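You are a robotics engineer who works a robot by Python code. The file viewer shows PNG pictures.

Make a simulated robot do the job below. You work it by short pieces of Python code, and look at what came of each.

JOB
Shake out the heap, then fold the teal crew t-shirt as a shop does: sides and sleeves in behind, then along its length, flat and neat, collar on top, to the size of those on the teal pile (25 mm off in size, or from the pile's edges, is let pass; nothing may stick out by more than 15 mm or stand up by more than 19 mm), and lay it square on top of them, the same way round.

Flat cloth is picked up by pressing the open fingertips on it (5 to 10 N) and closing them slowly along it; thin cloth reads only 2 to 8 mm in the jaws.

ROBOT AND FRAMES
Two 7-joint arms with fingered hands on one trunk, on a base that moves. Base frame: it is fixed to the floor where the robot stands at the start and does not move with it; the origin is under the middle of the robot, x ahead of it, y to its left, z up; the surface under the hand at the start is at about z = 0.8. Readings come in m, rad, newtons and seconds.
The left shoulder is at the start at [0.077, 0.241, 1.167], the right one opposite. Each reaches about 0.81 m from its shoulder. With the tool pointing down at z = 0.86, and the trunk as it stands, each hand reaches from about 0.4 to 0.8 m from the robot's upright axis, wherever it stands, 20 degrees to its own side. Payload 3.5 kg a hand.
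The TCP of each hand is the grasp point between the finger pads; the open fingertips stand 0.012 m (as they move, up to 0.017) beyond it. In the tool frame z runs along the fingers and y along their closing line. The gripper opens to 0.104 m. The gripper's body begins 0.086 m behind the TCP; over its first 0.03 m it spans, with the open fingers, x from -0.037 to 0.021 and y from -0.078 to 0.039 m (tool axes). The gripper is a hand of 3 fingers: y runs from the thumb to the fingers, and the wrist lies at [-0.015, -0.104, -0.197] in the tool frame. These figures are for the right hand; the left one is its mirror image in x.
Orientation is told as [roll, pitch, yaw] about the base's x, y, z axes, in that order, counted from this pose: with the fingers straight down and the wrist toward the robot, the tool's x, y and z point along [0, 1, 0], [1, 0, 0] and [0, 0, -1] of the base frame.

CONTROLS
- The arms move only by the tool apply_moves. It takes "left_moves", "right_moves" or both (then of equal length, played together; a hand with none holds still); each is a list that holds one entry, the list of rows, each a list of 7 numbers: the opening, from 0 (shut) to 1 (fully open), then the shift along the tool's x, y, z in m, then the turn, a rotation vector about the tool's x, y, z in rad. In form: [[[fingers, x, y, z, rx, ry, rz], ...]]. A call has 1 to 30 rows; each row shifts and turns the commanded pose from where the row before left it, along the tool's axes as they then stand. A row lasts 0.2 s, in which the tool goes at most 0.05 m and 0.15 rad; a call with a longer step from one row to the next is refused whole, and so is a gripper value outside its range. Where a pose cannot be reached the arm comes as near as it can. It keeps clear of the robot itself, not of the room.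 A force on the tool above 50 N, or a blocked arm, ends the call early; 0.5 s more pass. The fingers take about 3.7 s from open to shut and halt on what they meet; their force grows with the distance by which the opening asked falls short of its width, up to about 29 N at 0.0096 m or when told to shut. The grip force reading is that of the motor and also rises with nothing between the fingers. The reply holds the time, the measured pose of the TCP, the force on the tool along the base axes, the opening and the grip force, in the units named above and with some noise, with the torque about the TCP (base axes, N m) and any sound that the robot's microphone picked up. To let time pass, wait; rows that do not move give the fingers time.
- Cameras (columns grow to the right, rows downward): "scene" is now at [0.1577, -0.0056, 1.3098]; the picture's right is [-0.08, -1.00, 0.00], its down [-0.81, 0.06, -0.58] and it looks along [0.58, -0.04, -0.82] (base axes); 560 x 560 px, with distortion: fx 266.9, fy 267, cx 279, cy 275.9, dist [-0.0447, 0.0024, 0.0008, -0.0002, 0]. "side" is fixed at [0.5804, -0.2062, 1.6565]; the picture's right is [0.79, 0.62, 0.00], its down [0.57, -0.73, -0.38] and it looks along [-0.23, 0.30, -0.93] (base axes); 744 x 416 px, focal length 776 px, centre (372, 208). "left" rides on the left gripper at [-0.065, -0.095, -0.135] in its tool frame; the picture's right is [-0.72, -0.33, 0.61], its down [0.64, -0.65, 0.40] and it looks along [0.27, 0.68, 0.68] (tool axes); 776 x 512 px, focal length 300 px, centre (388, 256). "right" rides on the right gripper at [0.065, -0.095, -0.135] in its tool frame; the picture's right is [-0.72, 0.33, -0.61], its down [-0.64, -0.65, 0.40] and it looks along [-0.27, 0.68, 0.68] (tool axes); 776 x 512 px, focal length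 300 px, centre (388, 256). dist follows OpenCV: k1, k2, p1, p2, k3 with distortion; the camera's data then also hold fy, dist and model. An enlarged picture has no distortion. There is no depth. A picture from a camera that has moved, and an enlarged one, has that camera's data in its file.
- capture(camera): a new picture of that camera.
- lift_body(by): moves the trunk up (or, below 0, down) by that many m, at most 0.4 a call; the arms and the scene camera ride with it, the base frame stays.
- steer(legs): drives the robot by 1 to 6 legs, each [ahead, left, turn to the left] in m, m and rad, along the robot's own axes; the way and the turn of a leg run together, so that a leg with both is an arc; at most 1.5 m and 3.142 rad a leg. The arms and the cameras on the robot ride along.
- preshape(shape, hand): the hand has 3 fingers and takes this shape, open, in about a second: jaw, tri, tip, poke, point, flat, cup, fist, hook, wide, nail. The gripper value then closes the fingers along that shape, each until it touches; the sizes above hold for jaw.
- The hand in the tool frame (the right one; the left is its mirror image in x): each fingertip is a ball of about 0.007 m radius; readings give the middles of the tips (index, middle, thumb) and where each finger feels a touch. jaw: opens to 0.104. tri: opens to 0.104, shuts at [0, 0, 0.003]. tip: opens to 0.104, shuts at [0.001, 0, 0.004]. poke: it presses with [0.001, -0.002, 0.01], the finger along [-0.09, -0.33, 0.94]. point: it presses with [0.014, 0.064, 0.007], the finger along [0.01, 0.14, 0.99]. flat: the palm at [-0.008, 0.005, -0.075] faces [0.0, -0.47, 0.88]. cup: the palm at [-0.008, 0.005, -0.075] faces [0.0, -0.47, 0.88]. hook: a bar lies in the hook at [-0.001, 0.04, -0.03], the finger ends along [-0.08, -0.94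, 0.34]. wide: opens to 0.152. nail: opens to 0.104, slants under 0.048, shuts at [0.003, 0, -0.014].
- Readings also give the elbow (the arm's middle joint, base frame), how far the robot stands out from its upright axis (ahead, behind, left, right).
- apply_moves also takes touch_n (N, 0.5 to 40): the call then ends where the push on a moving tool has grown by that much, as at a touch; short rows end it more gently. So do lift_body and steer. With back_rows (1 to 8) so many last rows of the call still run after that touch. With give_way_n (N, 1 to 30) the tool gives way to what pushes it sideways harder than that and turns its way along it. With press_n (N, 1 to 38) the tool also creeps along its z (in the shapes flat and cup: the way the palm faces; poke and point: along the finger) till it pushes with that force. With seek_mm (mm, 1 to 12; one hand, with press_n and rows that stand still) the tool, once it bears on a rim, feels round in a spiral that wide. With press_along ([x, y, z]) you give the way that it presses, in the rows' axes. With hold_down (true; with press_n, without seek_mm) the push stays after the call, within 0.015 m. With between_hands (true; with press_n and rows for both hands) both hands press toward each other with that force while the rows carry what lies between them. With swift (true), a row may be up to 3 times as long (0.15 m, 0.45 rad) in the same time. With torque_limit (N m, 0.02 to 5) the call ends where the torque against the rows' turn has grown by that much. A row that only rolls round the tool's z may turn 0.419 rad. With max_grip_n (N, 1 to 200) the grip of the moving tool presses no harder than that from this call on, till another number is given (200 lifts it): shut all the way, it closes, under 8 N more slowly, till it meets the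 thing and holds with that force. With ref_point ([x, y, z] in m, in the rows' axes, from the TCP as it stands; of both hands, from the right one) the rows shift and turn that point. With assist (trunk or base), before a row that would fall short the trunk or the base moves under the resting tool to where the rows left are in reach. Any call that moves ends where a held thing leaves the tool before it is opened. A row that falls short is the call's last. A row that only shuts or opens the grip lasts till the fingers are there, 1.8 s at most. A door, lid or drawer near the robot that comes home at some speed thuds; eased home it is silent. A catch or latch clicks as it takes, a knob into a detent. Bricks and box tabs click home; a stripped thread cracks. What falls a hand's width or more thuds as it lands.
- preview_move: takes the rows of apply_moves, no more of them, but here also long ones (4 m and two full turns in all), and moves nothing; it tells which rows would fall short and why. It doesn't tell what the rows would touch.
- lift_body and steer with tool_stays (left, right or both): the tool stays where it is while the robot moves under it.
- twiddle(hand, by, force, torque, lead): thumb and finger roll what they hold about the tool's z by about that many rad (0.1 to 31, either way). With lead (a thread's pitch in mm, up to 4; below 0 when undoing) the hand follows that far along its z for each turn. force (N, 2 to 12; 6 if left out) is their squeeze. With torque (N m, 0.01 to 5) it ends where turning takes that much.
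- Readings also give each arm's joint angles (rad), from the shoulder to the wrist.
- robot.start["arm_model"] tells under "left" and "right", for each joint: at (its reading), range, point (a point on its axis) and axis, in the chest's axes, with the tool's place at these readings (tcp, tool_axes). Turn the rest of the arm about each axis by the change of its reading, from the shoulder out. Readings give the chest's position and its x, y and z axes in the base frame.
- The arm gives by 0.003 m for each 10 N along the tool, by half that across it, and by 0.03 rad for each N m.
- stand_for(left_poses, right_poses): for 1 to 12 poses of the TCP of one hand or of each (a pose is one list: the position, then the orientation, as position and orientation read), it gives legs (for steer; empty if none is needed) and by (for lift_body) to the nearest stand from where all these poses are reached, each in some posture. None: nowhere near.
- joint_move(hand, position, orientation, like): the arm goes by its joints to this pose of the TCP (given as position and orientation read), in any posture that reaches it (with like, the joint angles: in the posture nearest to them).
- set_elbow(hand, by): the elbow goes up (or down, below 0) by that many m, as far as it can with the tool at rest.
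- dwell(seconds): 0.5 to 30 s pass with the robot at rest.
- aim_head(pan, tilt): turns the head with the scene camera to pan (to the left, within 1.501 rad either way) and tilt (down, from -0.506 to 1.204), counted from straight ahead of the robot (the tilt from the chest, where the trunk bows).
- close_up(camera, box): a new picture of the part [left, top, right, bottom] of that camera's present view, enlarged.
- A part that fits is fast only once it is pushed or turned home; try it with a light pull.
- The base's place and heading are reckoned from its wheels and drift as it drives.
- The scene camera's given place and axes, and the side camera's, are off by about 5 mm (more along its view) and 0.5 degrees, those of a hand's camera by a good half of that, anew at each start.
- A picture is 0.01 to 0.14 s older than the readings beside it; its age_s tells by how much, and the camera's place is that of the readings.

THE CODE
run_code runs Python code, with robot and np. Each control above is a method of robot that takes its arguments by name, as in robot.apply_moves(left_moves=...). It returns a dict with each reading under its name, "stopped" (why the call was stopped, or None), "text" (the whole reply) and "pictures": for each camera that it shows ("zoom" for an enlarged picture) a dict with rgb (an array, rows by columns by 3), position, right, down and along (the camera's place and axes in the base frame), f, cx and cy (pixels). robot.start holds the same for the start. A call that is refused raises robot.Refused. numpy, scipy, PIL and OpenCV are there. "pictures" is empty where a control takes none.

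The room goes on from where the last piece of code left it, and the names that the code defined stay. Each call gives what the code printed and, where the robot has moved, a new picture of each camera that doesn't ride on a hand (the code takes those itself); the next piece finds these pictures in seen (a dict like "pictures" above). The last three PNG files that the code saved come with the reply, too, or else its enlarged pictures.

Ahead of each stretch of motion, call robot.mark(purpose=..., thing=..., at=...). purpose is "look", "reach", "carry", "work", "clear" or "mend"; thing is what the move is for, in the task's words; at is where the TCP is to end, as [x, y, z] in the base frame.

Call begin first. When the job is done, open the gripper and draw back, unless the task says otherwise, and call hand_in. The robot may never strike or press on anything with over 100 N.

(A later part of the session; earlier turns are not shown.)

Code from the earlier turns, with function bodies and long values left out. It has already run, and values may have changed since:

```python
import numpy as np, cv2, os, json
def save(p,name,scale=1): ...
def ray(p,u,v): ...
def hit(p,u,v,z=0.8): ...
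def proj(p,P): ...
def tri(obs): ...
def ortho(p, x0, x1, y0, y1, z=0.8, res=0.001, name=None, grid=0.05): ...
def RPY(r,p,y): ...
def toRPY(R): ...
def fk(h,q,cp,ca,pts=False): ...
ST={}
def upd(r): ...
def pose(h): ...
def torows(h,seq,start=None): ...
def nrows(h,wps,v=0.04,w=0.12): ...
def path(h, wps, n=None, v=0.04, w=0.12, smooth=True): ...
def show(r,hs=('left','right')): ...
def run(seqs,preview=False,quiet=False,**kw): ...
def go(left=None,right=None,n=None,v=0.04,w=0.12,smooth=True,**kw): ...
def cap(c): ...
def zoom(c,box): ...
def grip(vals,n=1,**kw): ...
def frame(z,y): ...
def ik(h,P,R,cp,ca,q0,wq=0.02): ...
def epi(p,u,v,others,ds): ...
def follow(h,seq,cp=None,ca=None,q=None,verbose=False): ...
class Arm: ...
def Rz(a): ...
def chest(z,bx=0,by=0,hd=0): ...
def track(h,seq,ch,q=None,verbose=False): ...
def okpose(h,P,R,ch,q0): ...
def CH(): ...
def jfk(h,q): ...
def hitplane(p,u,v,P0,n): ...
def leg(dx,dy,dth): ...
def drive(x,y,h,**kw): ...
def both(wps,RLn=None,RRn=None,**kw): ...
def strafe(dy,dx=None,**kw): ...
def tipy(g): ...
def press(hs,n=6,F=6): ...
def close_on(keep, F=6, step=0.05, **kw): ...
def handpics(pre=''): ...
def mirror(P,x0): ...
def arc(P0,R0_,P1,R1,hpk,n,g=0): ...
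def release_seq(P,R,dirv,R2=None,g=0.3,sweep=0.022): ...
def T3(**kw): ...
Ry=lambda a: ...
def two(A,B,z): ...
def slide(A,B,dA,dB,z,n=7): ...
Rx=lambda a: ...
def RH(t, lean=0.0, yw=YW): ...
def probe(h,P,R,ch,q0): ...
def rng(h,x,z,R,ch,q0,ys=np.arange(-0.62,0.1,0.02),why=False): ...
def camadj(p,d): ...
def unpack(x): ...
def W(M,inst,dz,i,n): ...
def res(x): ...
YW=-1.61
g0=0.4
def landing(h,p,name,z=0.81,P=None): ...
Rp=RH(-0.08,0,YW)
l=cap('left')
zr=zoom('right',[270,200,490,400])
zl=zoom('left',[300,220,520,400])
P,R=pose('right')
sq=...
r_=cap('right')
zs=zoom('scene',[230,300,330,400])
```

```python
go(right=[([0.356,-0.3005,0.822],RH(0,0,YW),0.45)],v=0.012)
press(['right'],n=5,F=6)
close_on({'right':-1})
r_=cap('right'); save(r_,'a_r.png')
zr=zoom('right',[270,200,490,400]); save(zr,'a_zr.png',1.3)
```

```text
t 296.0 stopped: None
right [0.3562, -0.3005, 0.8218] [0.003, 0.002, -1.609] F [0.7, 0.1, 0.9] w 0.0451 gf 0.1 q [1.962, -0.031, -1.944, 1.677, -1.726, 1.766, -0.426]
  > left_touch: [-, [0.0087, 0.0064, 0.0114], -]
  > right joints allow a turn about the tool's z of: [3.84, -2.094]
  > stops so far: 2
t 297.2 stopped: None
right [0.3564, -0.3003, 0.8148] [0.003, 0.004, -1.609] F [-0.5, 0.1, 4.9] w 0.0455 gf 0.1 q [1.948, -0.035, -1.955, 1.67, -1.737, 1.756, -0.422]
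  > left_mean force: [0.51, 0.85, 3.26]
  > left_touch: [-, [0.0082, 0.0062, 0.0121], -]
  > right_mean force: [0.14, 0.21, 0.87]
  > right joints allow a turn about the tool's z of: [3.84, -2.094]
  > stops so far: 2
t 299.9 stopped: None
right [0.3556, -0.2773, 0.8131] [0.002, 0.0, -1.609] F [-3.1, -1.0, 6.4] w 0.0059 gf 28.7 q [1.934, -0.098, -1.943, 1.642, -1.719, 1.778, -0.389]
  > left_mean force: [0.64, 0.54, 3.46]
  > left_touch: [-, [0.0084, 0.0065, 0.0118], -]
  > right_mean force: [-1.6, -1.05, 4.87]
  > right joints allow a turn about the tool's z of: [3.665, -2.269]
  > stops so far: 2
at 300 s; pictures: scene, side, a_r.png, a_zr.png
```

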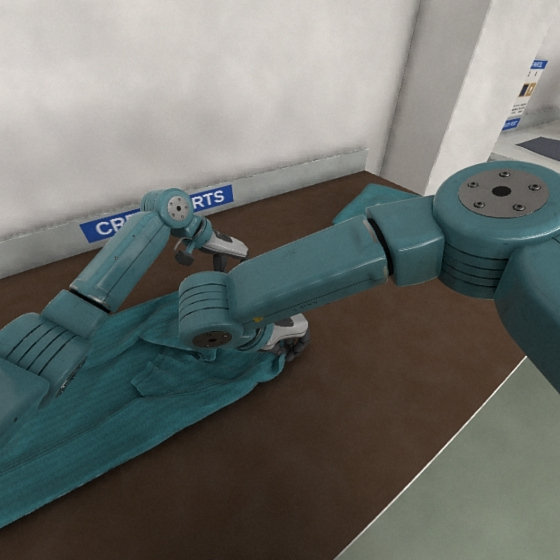

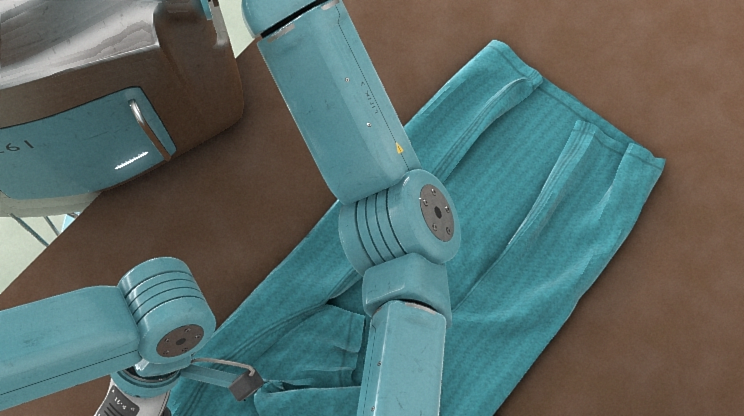

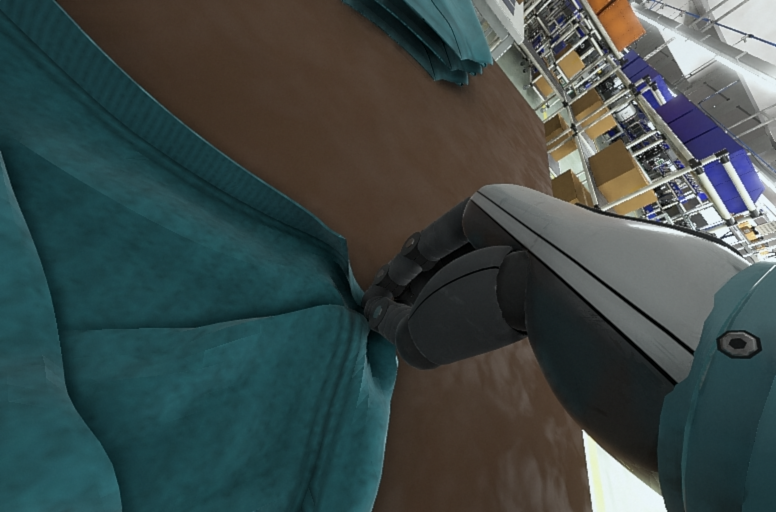

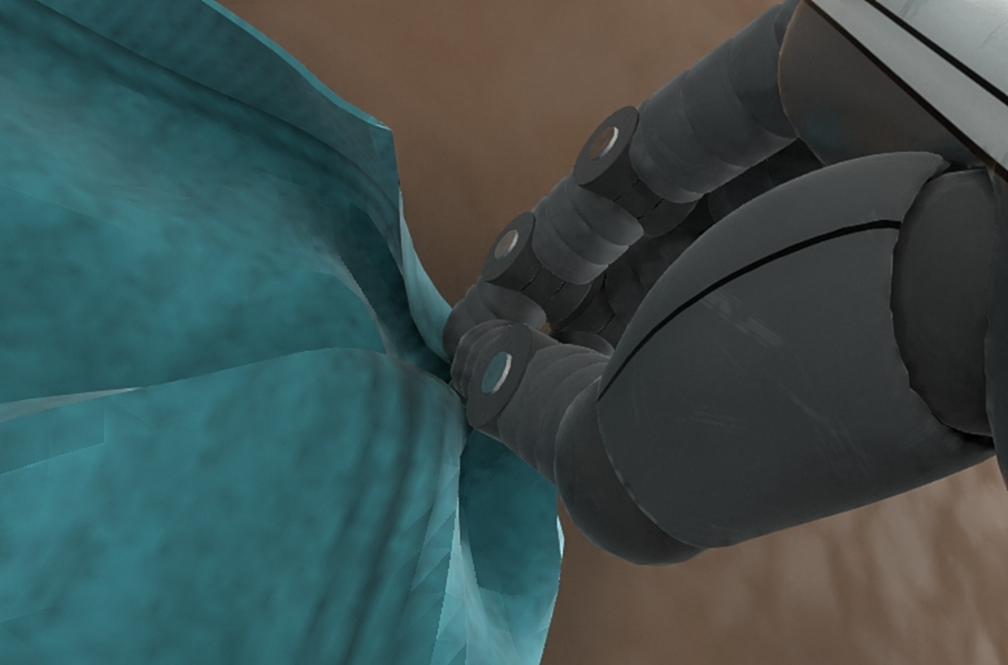

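```python
PL,RL=pose('left');PR,RR=pose('right'); print(PL,PR,ST['robot x, y, heading'])
qL=np.array(ST['left_joint angles']);qR=np.array(ST['right_joint angles']);ch=CH()
for nm,z,t,xa in (('top',1.07,0.3,-0.004),('top',1.07,0.2,-0.004),('mid',0.96,0.5,0.0),('end',0.835,0.55,0.01),('end',0.835,0.65,0.01)):
    print(nm,t,[('L',ll,rng('left',0.575+xa,z,RH(t,ll,YW),ch,qL)) for ll in (0,0.1,0.2)],'R',rng('right',0.354+xa,z,RH(t,0,YW),ch,qR))
```

```text
[ 0.574  -0.2826  0.8125] [ 0.3556 -0.2773  0.8131] [-0.0262, -0.0158, -0.581]
top 0.3 [('L', 0, (-0.4, 0.08)), ('L', 0.1, (-0.42, 0.04)), ('L', 0.2, (-0.44, 0.02))] R (-0.62, -0.3)
top 0.2 [('L', 0, (-0.38, 0.08)), ('L', 0.1, (-0.4, 0.06)), ('L', 0.2, (-0.42, 0.02))] R (-0.62, -0.3)
mid 0.5 [('L', 0, (-0.46, 0.08)), ('L', 0.1, (-0.48, 0.08)), ('L', 0.2, (-0.48, 0.06))] R (-0.62, -0.32)
end 0.55 [('L', 0, (-0.42, 0.08)), ('L', 0.1, (-0.44, 0.08)), ('L', 0.2, (-0.46, 0.08))] R (-0.62, -0.36)
end 0.65 [('L', 0, (-0.42, 0.08)), ('L', 0.1, (-0.44, 0.08)), ('L', 0.2, (-0.46, 0.08))] R (-0.62, -0.42)
at 300 s; pictures: none, as the robot has not moved
```

```python
def pair(xc,y,z,t,sep=0.222,ll=0.0,yw=YW,g=0,dl=(0,0,0)):
    w_=np.array([-np.sin(yw),np.cos(yw),0]); C=np.array([xc,y,z])
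    return (C+w_*sep/2+np.array(dl),RH(t,ll,yw),g),(C-w_*sep/2,RH(t,0,yw),g)
def gopair(ws,v=0.03,preview=False,n=None,**kw):
    L=[w[0] for w in ws];R_=[w[1] for w in ws]
    if n is None: n=int(np.ceil(max(nrows('left',L,v,0.1),nrows('right',R_,v,0.1))))
    sq={'left':path('left',L,n,v,0.1),'right':path('right',R_,n,v,0.1)}
    if preview:
        for h in sq: print(h,track(h,sq[h],CH()))
    return run(sq,preview=preview,**kw)
ws=[pair(0.465,-0.288,0.85,0.0,sep=0.22),pair(0.463,-0.325,0.95,0.1,ll=0.03),pair(0.461,-0.385,1.07,0.28,ll=0.08)]
r=gopair(ws,preview=True,v=0.028)
if 'every row' in r['text']:
    robot.mark(purpose='work',thing='teal t-shirt (fold along its length)',at=[0.572,-0.389,1.07])
    gopair(ws,v=0.028)
    l=cap('left'); save(l,'a_l.png'); r_=cap('right'); save(r_,'a_r.png')
```

```text
left (array([ 1.7565,  0.1192, -0.7151,  0.8921,  1.2479, -1.2821, -0.4475]), np.float64(6.004154306881084e-05), np.float64(0.5206179985625388))
right (array([ 2.6628,  0.0036, -2.0629,  1.6192, -1.3695,  1.8364, -0.8619]), np.float64(1.6836740272115213e-05), np.float64(0.17073712884269265))
preview 10 rows: every row is in reach
left fingertips at the last pose, as now bent (base frame): [[0.568, -0.397, 1.066], [0.583, -0.4, 1.068], [0.576, -0.389, 1.069]]
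right fingertips at the last pose, as now bent (base frame): [[0.358, -0.391, 1.067], [0.341, -0.388, 1.067], [0.355, -0.383, 1.07]]
t 302.5 stopped: None
left [0.5725, -0.3893, 1.068] [0.077, -0.278, -1.613] F [0.2, 0.7, -0.5] w 0.0015 gf 28.6 q [1.7, 0.04, -0.504, 0.888, 1.056, -1.375, -0.496]
right [0.3514, -0.3814, 1.0678] [-0.003, -0.281, -1.609] F [0.5, -0.1, -0.5] w 0.0 gf 29.2 q [2.585, 0.037, -1.983, 1.62, -1.443, 1.918, -0.845]
  > left joints allow a turn about the tool's z of: [0.349, -1.047]
  > right joints allow a turn about the tool's z of: [1.047, -1.92]
  > stops so far: 2
at 303 s; pictures: scene, side, a_l.png, a_r.png
```

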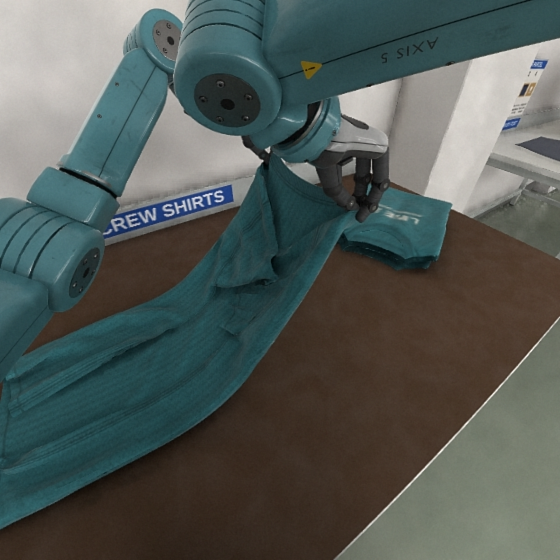

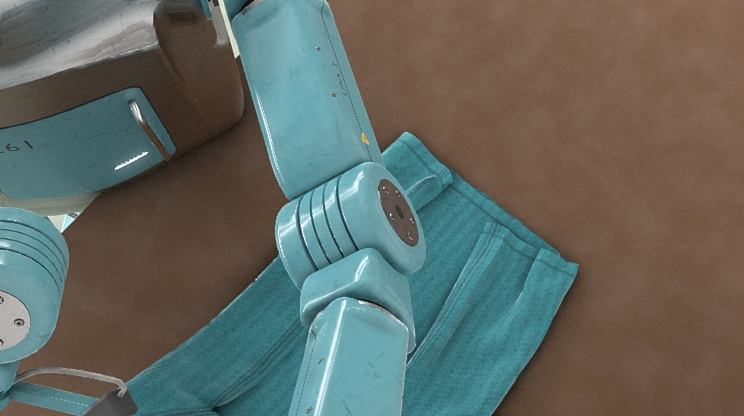

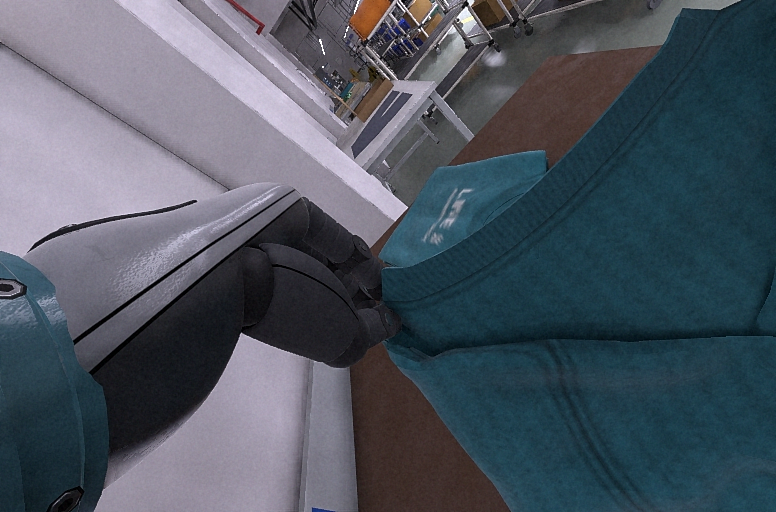

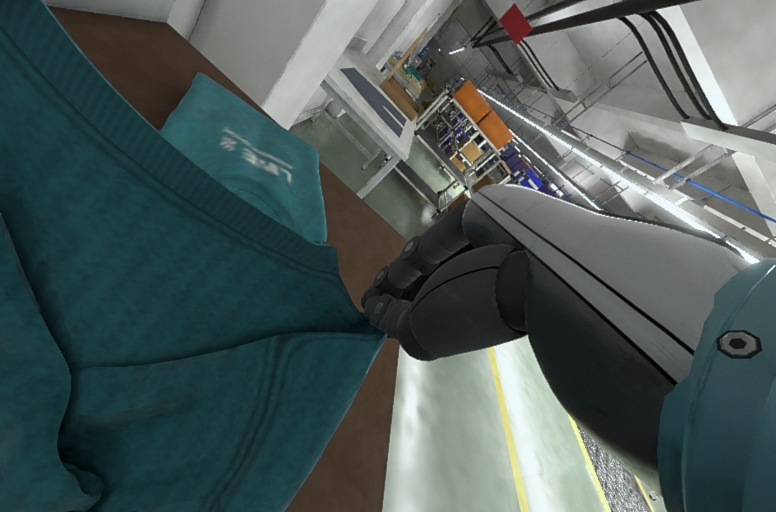

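```python
s=cap('side'); c=cap('scene')
for u,v in [(407,132),(453,173),(579,264),(515,220)]: print(hit(s,u,v,0.808).round(3))
ortho(s,0.25,0.75,-0.42,0.42,z=0.808,name='a_o3.png'); ortho(c,0.25,0.75,-0.42,0.42,z=0.808,name='a_o2.png')
```

```text
[0.339 0.17  0.808]
[0.416 0.16  0.808]
[0.597 0.157 0.808]
[0.509 0.156 0.808]
at 303 s; pictures: a_o3.png, a_o2.png
```

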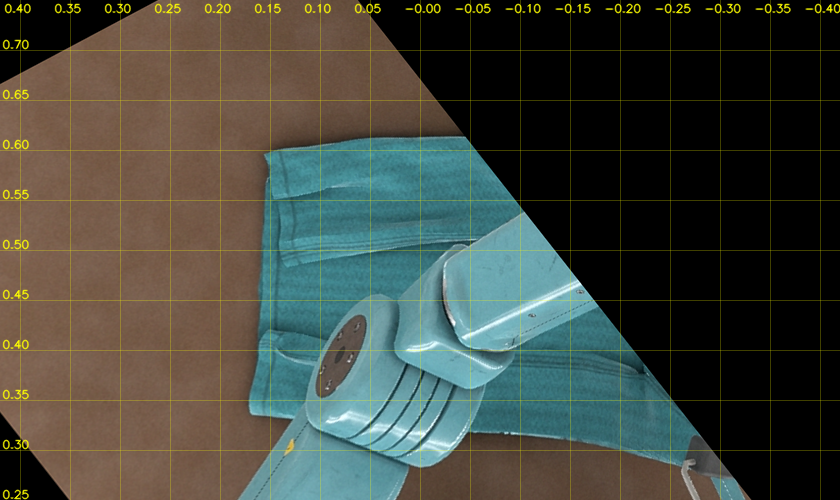

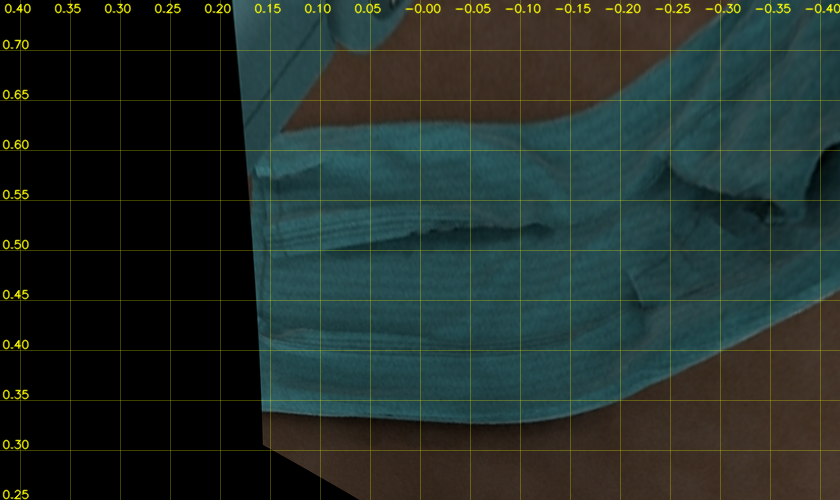

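```python
BX=-0.028
robot.mark(purpose='carry',thing='teal t-shirt (draw it toward the pile)',at=[0.571,-0.67,1.068])
strafe(-0.28)
c=cap('scene'); ortho(c,0.25,0.75,-0.62,0.22,z=0.808,name='a_o2.png')
s=cap('side'); ortho(s,0.25,0.75,-0.62,0.22,z=0.808,name='a_o3.png')
```

```text
t 305.5 stopped: None
left [0.5698, -0.6684, 1.0676] [0.079, -0.277, -1.618] F [0.0, 0.7, -0.3] w 0.0015 gf 28.8 q [1.7, 0.042, -0.504, 0.888, 1.056, -1.374, -0.496]
right [0.3483, -0.6592, 1.0667] [0.002, -0.277, -1.616] F [0.5, 0.8, -0.5] w 0.0 gf 28.5 q [2.585, 0.042, -1.983, 1.625, -1.445, 1.915, -0.84]
  > stops so far: 2
base [-0.0297, -0.2947, -0.584]
at 306 s; pictures: scene, side, a_o2.png, a_o3.png
```

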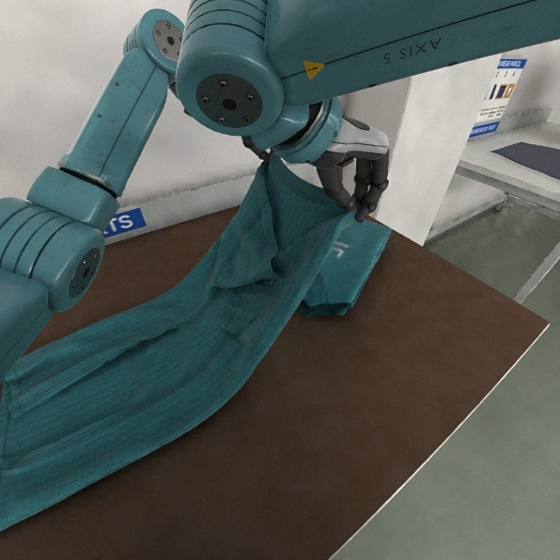

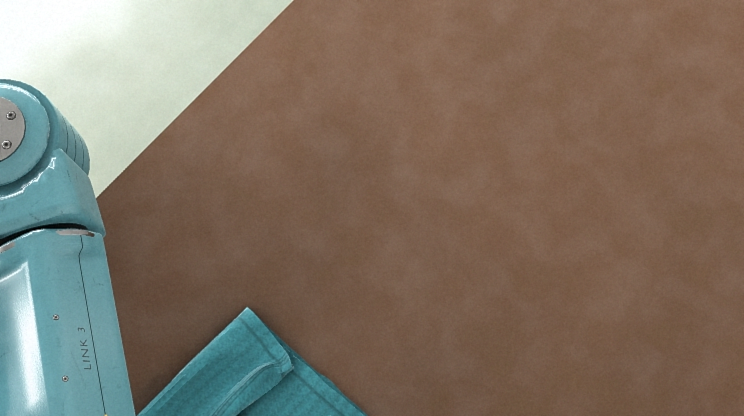

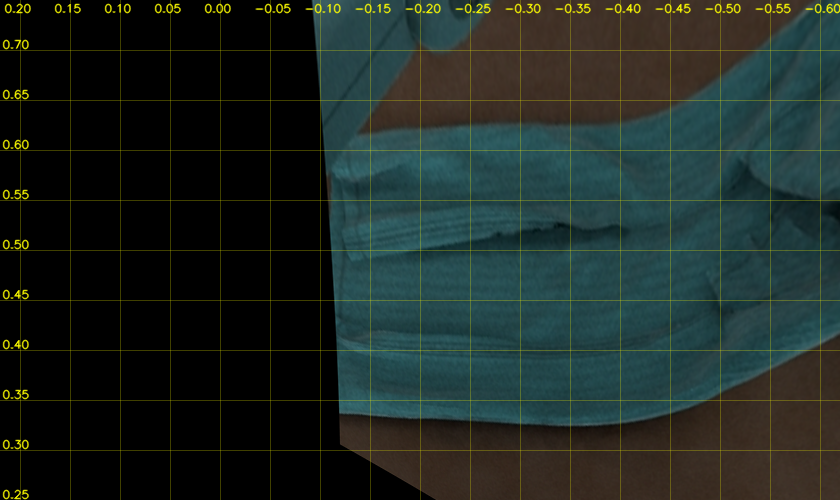

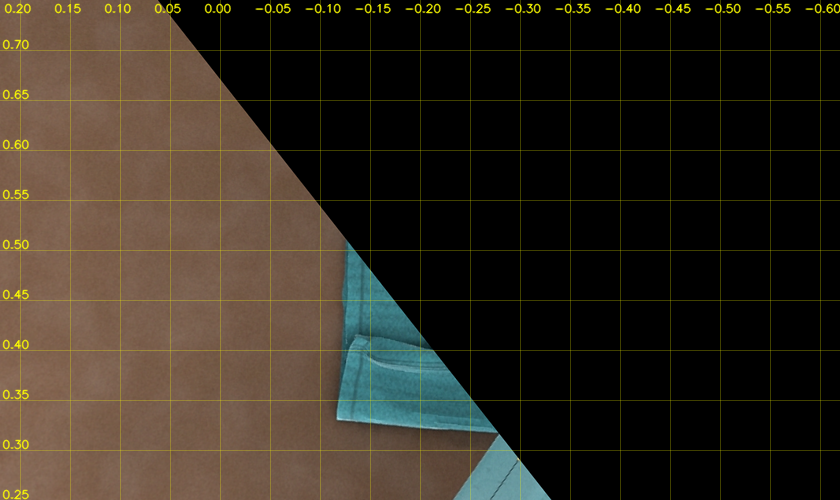

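```python
robot.mark(purpose='work',thing='teal t-shirt (fold along its length)',at=[0.575,-0.293,1.068])
strafe(0.375,dx=0.004)
c=cap('scene'); ortho(c,0.25,0.75,-0.62,0.22,z=0.808,name='a_o2.png')
l=cap('left'); save(l,'a_l.png'); r_=cap('right'); save(r_,'a_r.png')
```

```text
t 308.2 stopped: None
left [0.5735, -0.3018, 1.0682] [0.079, -0.278, -1.621] F [0.1, 0.6, -0.4] w 0.0015 gf 29.7 q [1.7, 0.042, -0.504, 0.887, 1.056, -1.374, -0.496]
right [0.3521, -0.2921, 1.067] [0.002, -0.278, -1.618] F [0.4, 0.7, -0.1] w 0.0 gf 29.2 q [2.585, 0.042, -1.983, 1.625, -1.445, 1.915, -0.84]
  > stops so far: 2
base [-0.0299, 0.0716, -0.592]
at 309 s; pictures: scene, side, a_o2.png, a_l.png, a_r.png
```

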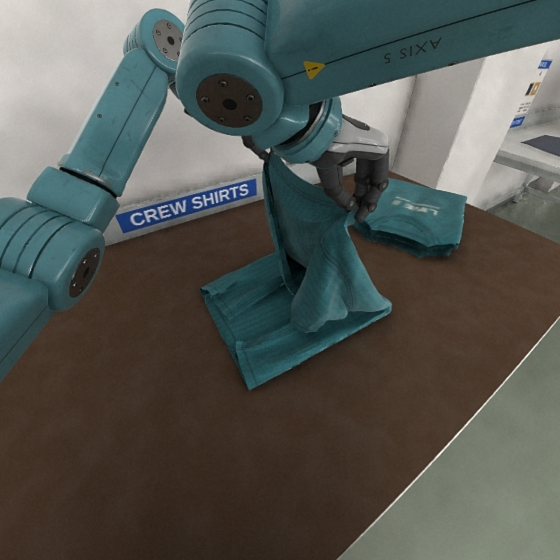

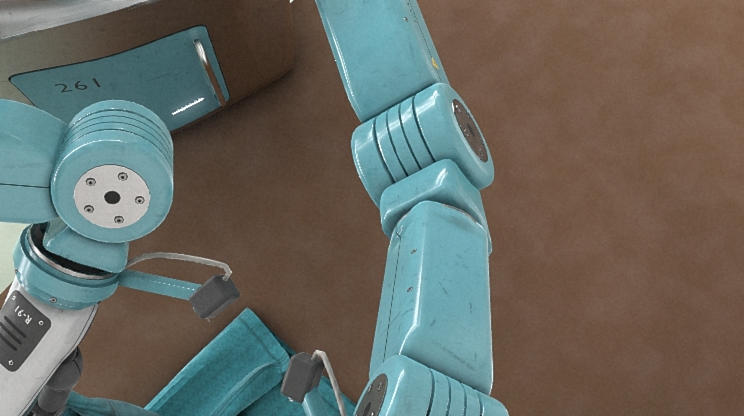

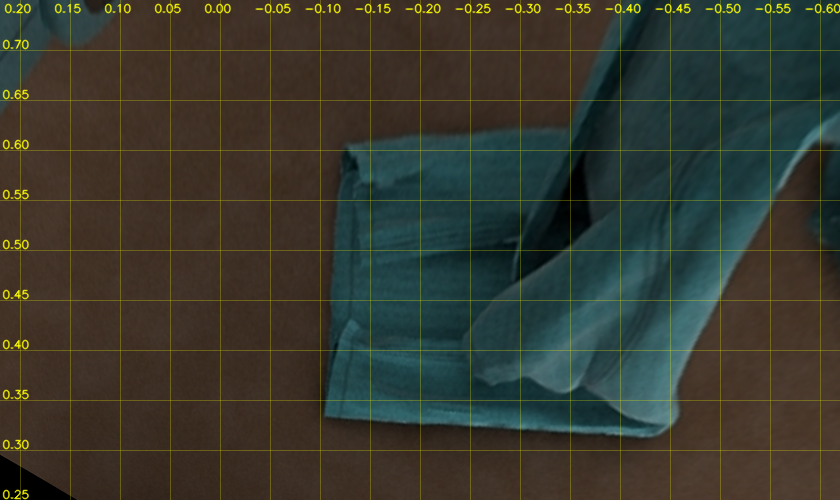

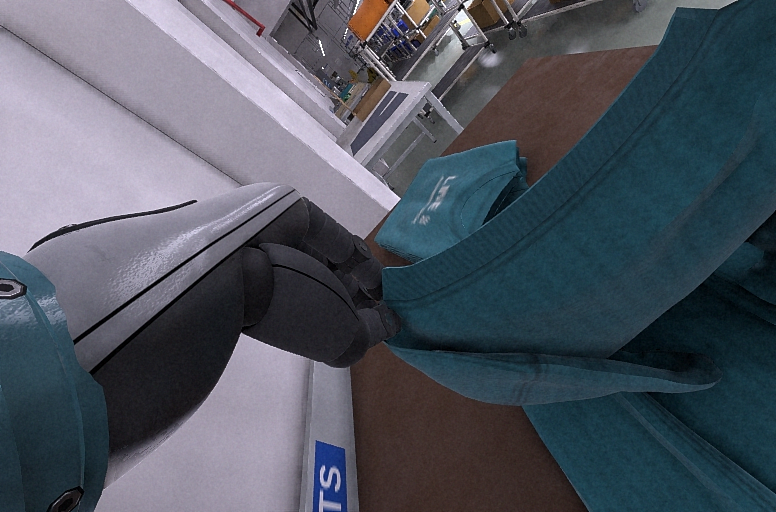

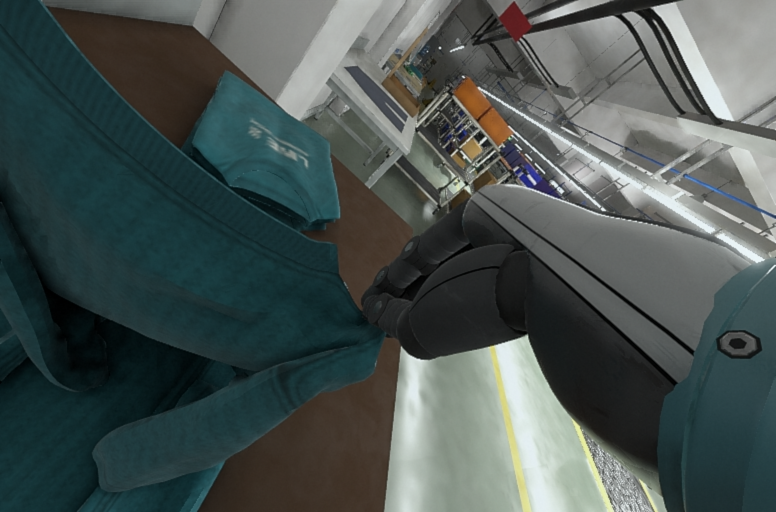

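```python
zs=zoom('scene',[200,180,410,390]); save(zs,'a_zs.png',1.5)
zr=zoom('right',[0,240,410,512]); save(zr,'a_zr.png',1.3)
zl=zoom('left',[370,240,776,512]); save(zl,'a_zl.png',1.3)
```

```text
at 309 s; pictures: a_zs.png, a_zr.png, a_zl.png
```

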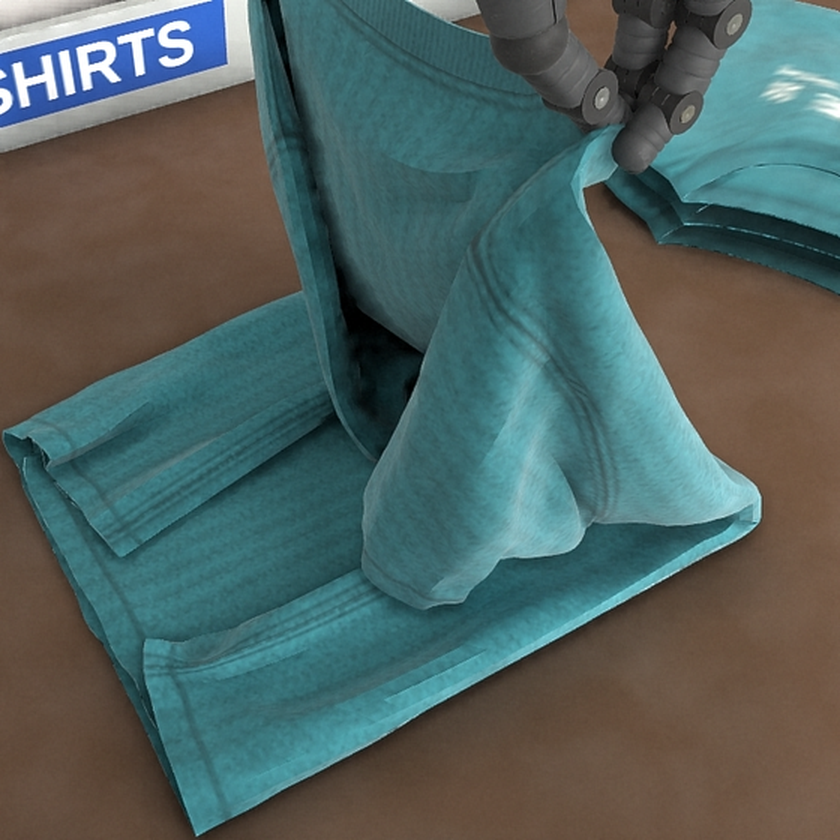

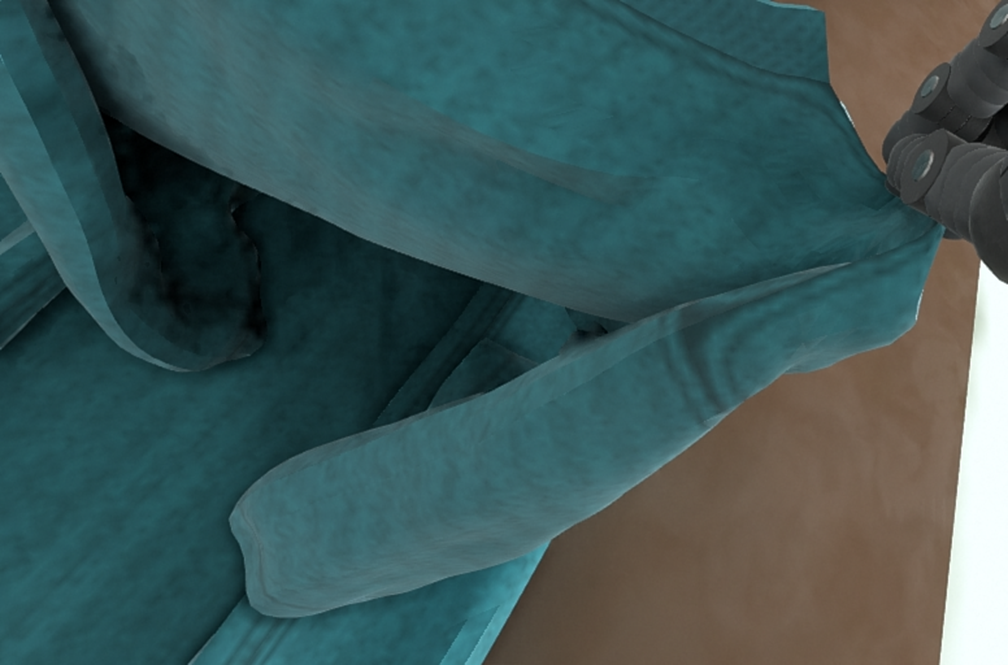

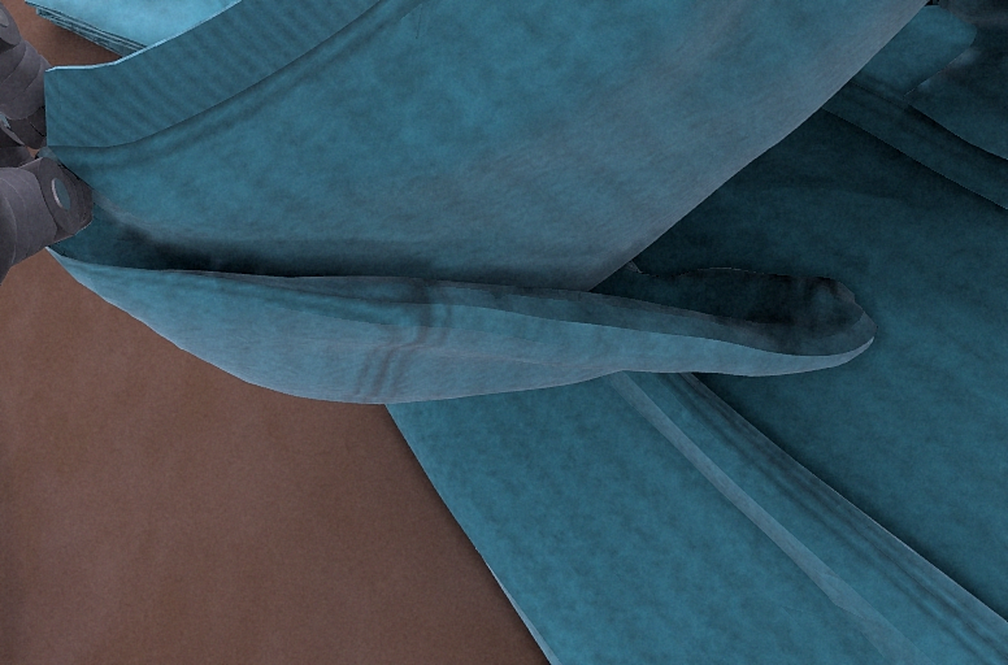

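```python
def TT(*o): return tri([(p,u/s_,v/s_) for p,s_,u,v in o])
print('near tip a',TT((zs,1.5,364,570),(zr,1.3,230,518)))
print('near tip b',TT((zs,1.5,420,608),(zr,1.3,265,615)))
print('near seam top',TT((zs,1.5,476,250),(zr,1.3,672,308)))
print('near corner',TT((zs,1.5,583,195),(zr,1.3,912,328)))
print('far tip',TT((zr,1.3,190,370),(zl,1.3,874,340)))
print('far seam top',TT((zs,1.5,290,145),(zl,1.3,430,310)))
print('fold near',hit(zs,760/1.5,505/1.5,0.825),hit(zs,758/1.5,525/1.5,0.808))
print('hem',hit(zs,197/1.5,833/1.5,0.803),hit(zs,5/1.5,435/1.5,0.808))
```

```text
near tip a (array([ 0.4255, -0.2608,  0.7737]), array([0.0021, 0.0021]))
near tip b (array([ 0.3898, -0.2534,  0.7804]), array([0.0127, 0.0127]))
near seam top (array([ 0.38  , -0.2664,  1.0144]), array([0.0012, 0.0012]))
near corner (array([ 0.3399, -0.2688,  1.0559]), array([0.0049, 0.0049]))
far tip (array([ 0.4652, -0.2823,  0.8168]), array([0.0006, 0.0006]))
far seam top (array([ 0.5439, -0.2867,  0.9719]), array([0.0025, 0.0025]))
fold near [ 0.3148 -0.4319  0.825 ] [ 0.313  -0.4356  0.808 ]
hem [ 0.3361 -0.1059  0.803 ] [ 0.6    -0.1251  0.808 ]
at 309 s; pictures: none, as the robot has not moved
```

```python
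qL=np.array(ST['left_joint angles']);qR=np.array(ST['right_joint angles'])
for cz in (1.092,1.04):
  ch=chest(cz,-0.03,0,-0.592);print(cz,ch[0].round(3),CH()[0].round(3))
  for nm,z,t in (('down',0.875,0.28),('down',0.875,0.1),('pinch',0.815,0.0),('up',1.03,0.0),('up',1.03,-0.3),('end',0.835,-0.3),('end',0.835,-0.55)):
    print(' ',nm,t,[('L',ll,rng('left',0.57,z,RH(t,ll,YW),ch,qL)) for ll in (0,0.2)],'R',rng('right',0.365,z,RH(t,0,YW),ch,qR))
```

```text
1.092 [ 0.044 -0.05   1.092] [0.046 0.027 1.092]
  down 0.28 [('L', 0, (-0.42, 0.08)), ('L', 0.2, (-0.44, 0.08))] R (-0.62, -0.28)
  down 0.1 [('L', 0, (-0.38, 0.08)), ('L', 0.2, (-0.42, 0.08))] R (-0.62, -0.22)
  pinch 0.0 [('L', 0, (-0.36, 0.08)), ('L', 0.2, (-0.4, 0.08))] R (-0.62, -0.2)
  up 0.0 [('L', 0, (-0.34, 0.08)), ('L', 0.2, (-0.38, 0.06))] R (-0.62, -0.24)
  up -0.3 [('L', 0, (-0.28, 0.08)), ('L', 0.2, (-0.32, 0.08))] R (-0.62, -0.18)
  end -0.3 [('L', 0, (-0.3, 0.08)), ('L', 0.2, (-0.34, 0.08))] R (-0.62, -0.12)
  end -0.55 [('L', 0, (-0.26, 0.08)), ('L', 0.2, (-0.28, 0.08))] R (-0.62, -0.06)
1.04 [ 0.06  -0.061  1.04 ] [0.046 0.027 1.092]
  down 0.28 [('L', 0, (-0.44, 0.08)), ('L', 0.2, (-0.48, 0.04))] R (-0.62, -0.26)
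  down 0.1 [('L', 0, (-0.42, 0.08)), ('L', 0.2, (-0.44, 0.04))] R (-0.62, -0.24)
  pinch 0.0 [('L', 0, (-0.4, 0.08)), ('L', 0.2, (-0.42, 0.08))] R (-0.62, -0.2)
  up 0.0 [('L', 0, (-0.34, 0.02)), ('L', 0.2, (-0.38, -0.04))] R (-0.62, -0.32)
  up -0.3 [('L', 0, (-0.28, 0.08)), ('L', 0.2, (-0.32, 0.02))] R (-0.62, -0.28)
  end -0.3 [('L', 0, (-0.34, 0.08)), ('L', 0.2, (-0.36, 0.08))] R (-0.62, -0.16)
  end -0.55 [('L', 0, (-0.28, 0.08)), ('L', 0.2, (-0.32, 0.08))] R (-0.62, -0.12)
at 309 s; pictures: none, as the robot has not moved
```

```python
robot.mark(purpose='mend',thing='teal t-shirt (lay it back; the sleeves swung open)',at=[0.57,-0.70,1.068])
strafe(-0.395,dx=0.0)
c=cap('scene'); zs=zoom('scene',[150,140,400,390]); save(zs,'a_zs.png',1.5)
l=cap('left'); save(l,'a_l.png'); r_=cap('right'); save(r_,'a_r.png')
```

```text
t 311.7 stopped: None
left [0.5761, -0.6903, 1.0675] [0.079, -0.276, -1.621] F [0.3, 0.7, -0.6] w 0.0015 gf 29.2 q [1.7, 0.042, -0.504, 0.888, 1.056, -1.374, -0.496]
right [0.3547, -0.6807, 1.0666] [0.002, -0.276, -1.618] F [0.4, 0.5, -1.0] w 0.0 gf 29.5 q [2.585, 0.042, -1.983, 1.625, -1.445, 1.915, -0.84]
  > stops so far: 2
base [-0.0223, -0.3142, -0.591]
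at 312 s; pictures: scene, side, a_zs.png, a_l.png, a_r.png
```

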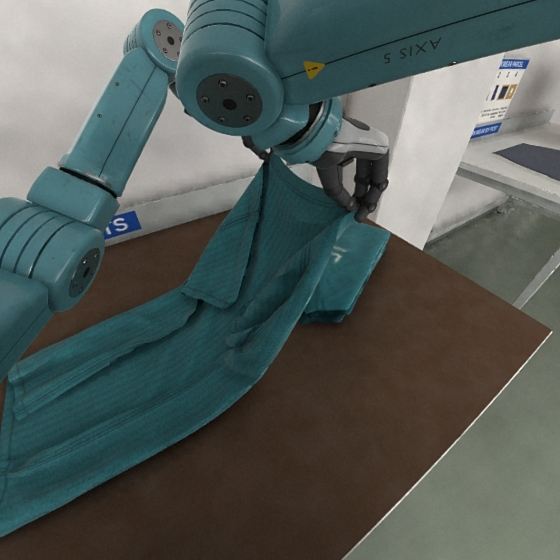

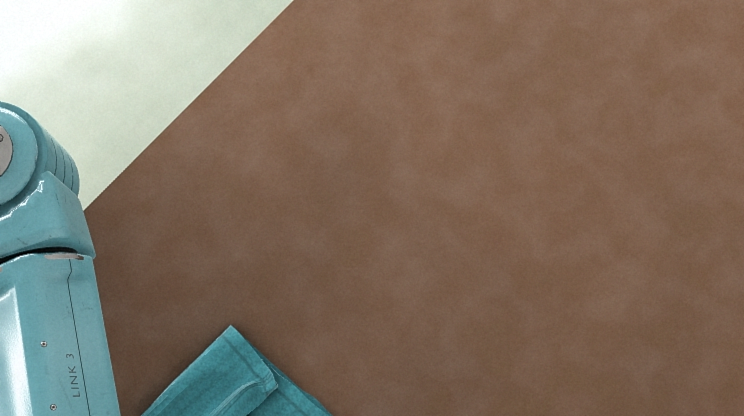

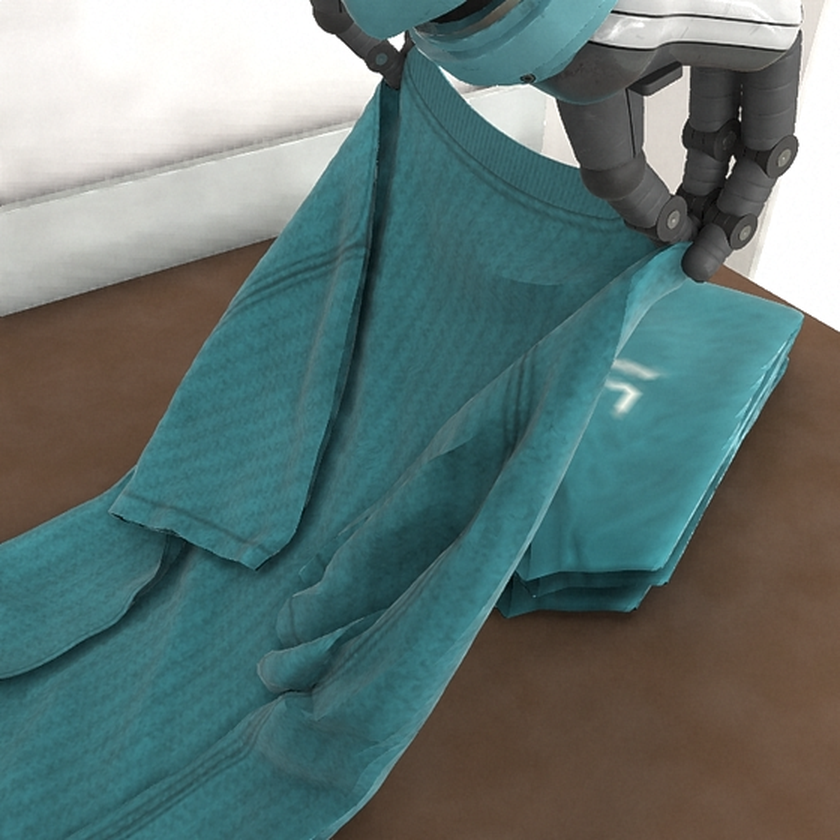

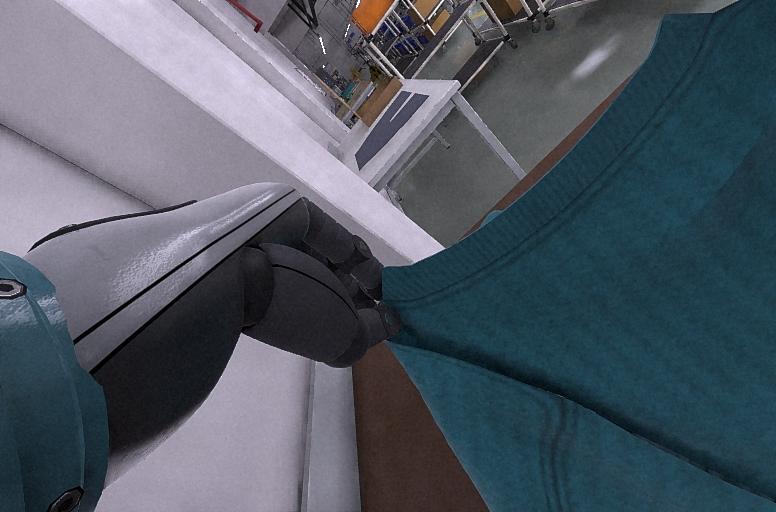

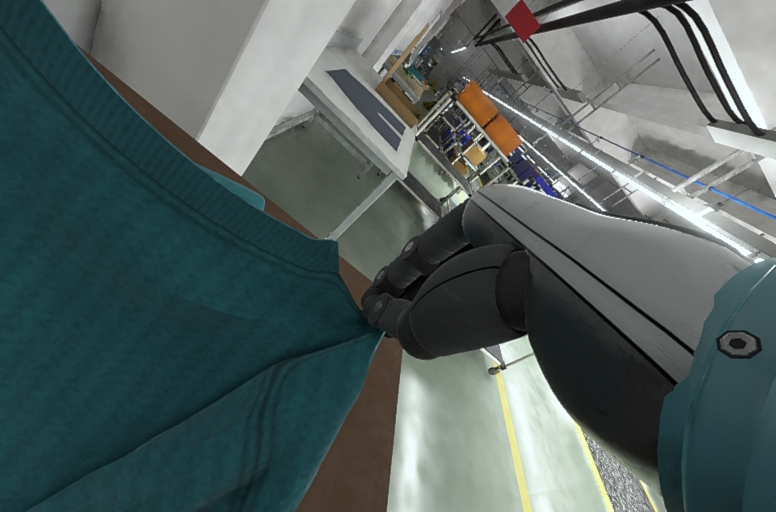

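```python
ws=[pair(0.468,-0.712,0.98,0.27,ll=0.12),pair(0.470,-0.727,0.91,0.25,ll=0.14),pair(0.471,-0.730,0.876,0.22,ll=0.15)]
r=gopair(ws,preview=True,v=0.025)
if 'every row' in r['text']:
    gopair(ws,v=0.025)
    c=cap('scene'); zs=zoom('scene',[100,200,400,500]); save(zs,'a_zs.png',1.5)
    l=cap('left'); save(l,'a_l.png'); r_=cap('right'); save(r_,'a_r.png')
```

```text
left (array([ 1.4762, -0.0049, -0.7774,  0.7346,  1.0802, -0.9641, -0.6245]), np.float64(0.00014159687126427472), np.float64(0.39653026799335145))
right (array([ 2.2164,  0.0858, -2.1867,  1.7243, -1.7205,  1.6808, -0.5904]), np.float64(0.0002825626404927567), np.float64(0.3263218865977662))
preview 8 rows: every row is in reach
left fingertips at the last pose, as now bent (base frame): [[0.576, -0.74, 0.874], [0.595, -0.743, 0.876], [0.585, -0.733, 0.878]]
right fingertips at the last pose, as now bent (base frame): [[0.365, -0.736, 0.874], [0.35, -0.727, 0.875], [0.364, -0.729, 0.878]]
t 314.6 stopped: None
left [0.5814, -0.7346, 0.8776] [0.154, -0.222, -1.614] F [0.7, 0.4, 1.0] w 0.0011 gf 29.0 q [1.454, -0.033, -0.675, 0.733, 0.995, -1.0, -0.654]
right [0.3597, -0.7259, 0.8765] [0.0, -0.225, -1.613] F [0.5, -0.1, 0.0] w 0.0 gf 29.5 q [2.222, 0.079, -2.196, 1.721, -1.714, 1.677, -0.586]
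  > left joints allow a turn about the tool's z of: [0.175, -0.873]
  > right joints allow a turn about the tool's z of: [4.014, -1.92]
  > stops so far: 2
at 315 s; pictures: scene, side, a_zs.png, a_l.png, a_r.png
```

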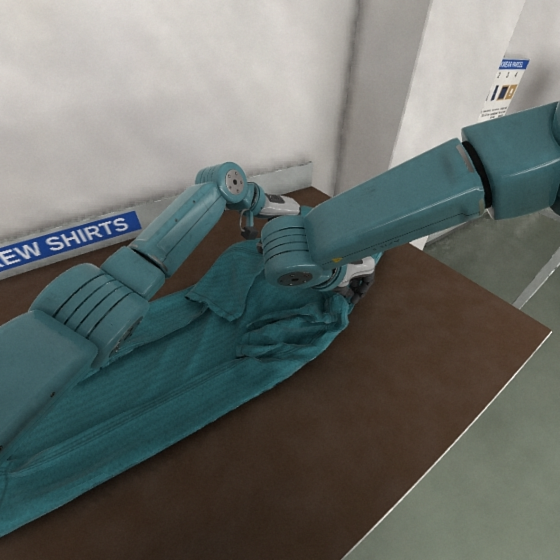

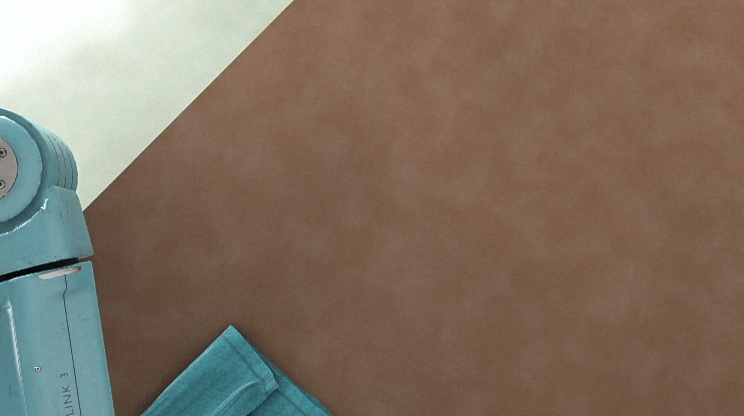

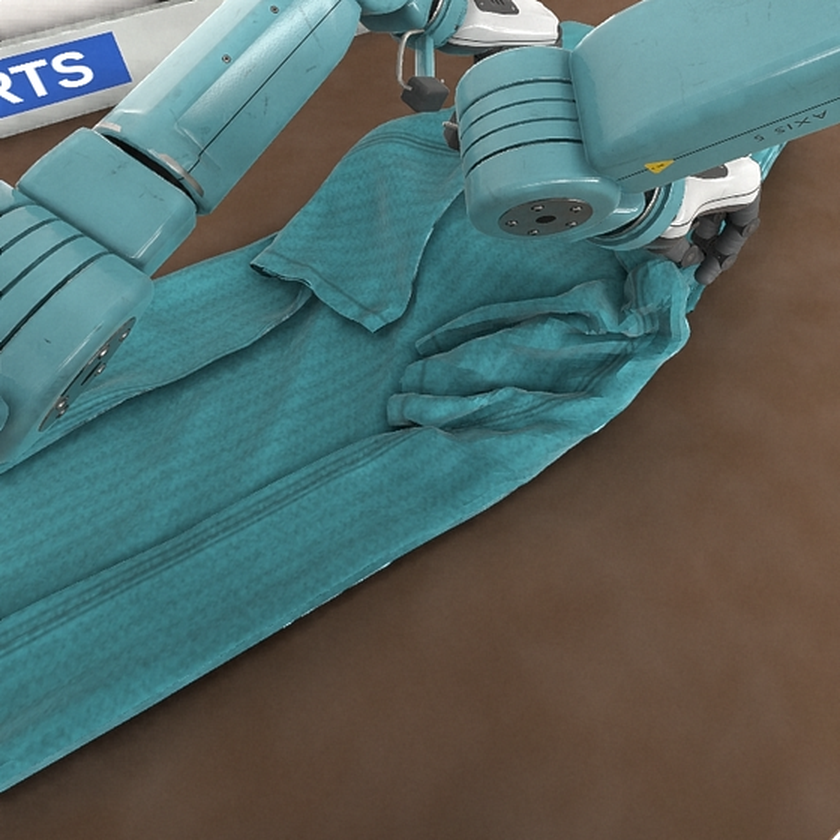

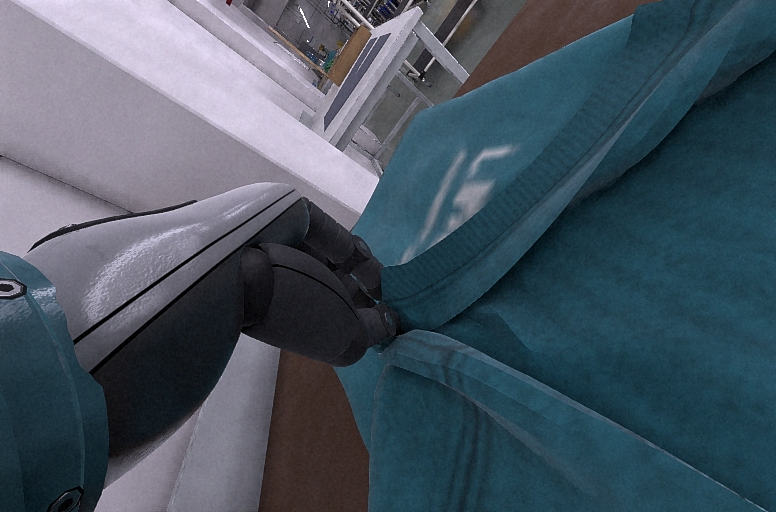

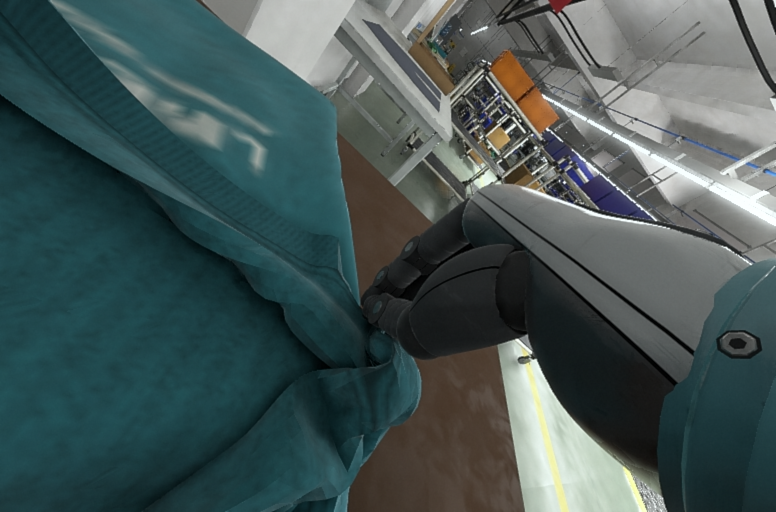

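```python
strafe(-0.062,dx=-0.002)
c=cap('scene'); zs=zoom('scene',[100,200,400,500]); save(zs,'a_zs.png',1.5)
l=cap('left'); save(l,'a_l.png'); r_=cap('right'); save(r_,'a_r.png')
```

```text
t 316.0 stopped: None
left [0.5798, -0.7941, 0.8759] [0.154, -0.22, -1.613] F [0.4, 1.1, 0.2] w 0.0 gf 29.1 q [1.45, -0.033, -0.675, 0.735, 0.993, -1.0, -0.654]
right [0.3582, -0.7858, 0.8761] [0.0, -0.225, -1.611] F [0.0, 0.5, -0.8] w 0.0 gf 29.0 q [2.222, 0.077, -2.196, 1.723, -1.714, 1.679, -0.586]
  > stops so far: 2
base [-0.0251, -0.3741, -0.586]
at 316 s; pictures: scene, side, a_zs.png, a_l.png, a_r.png
```

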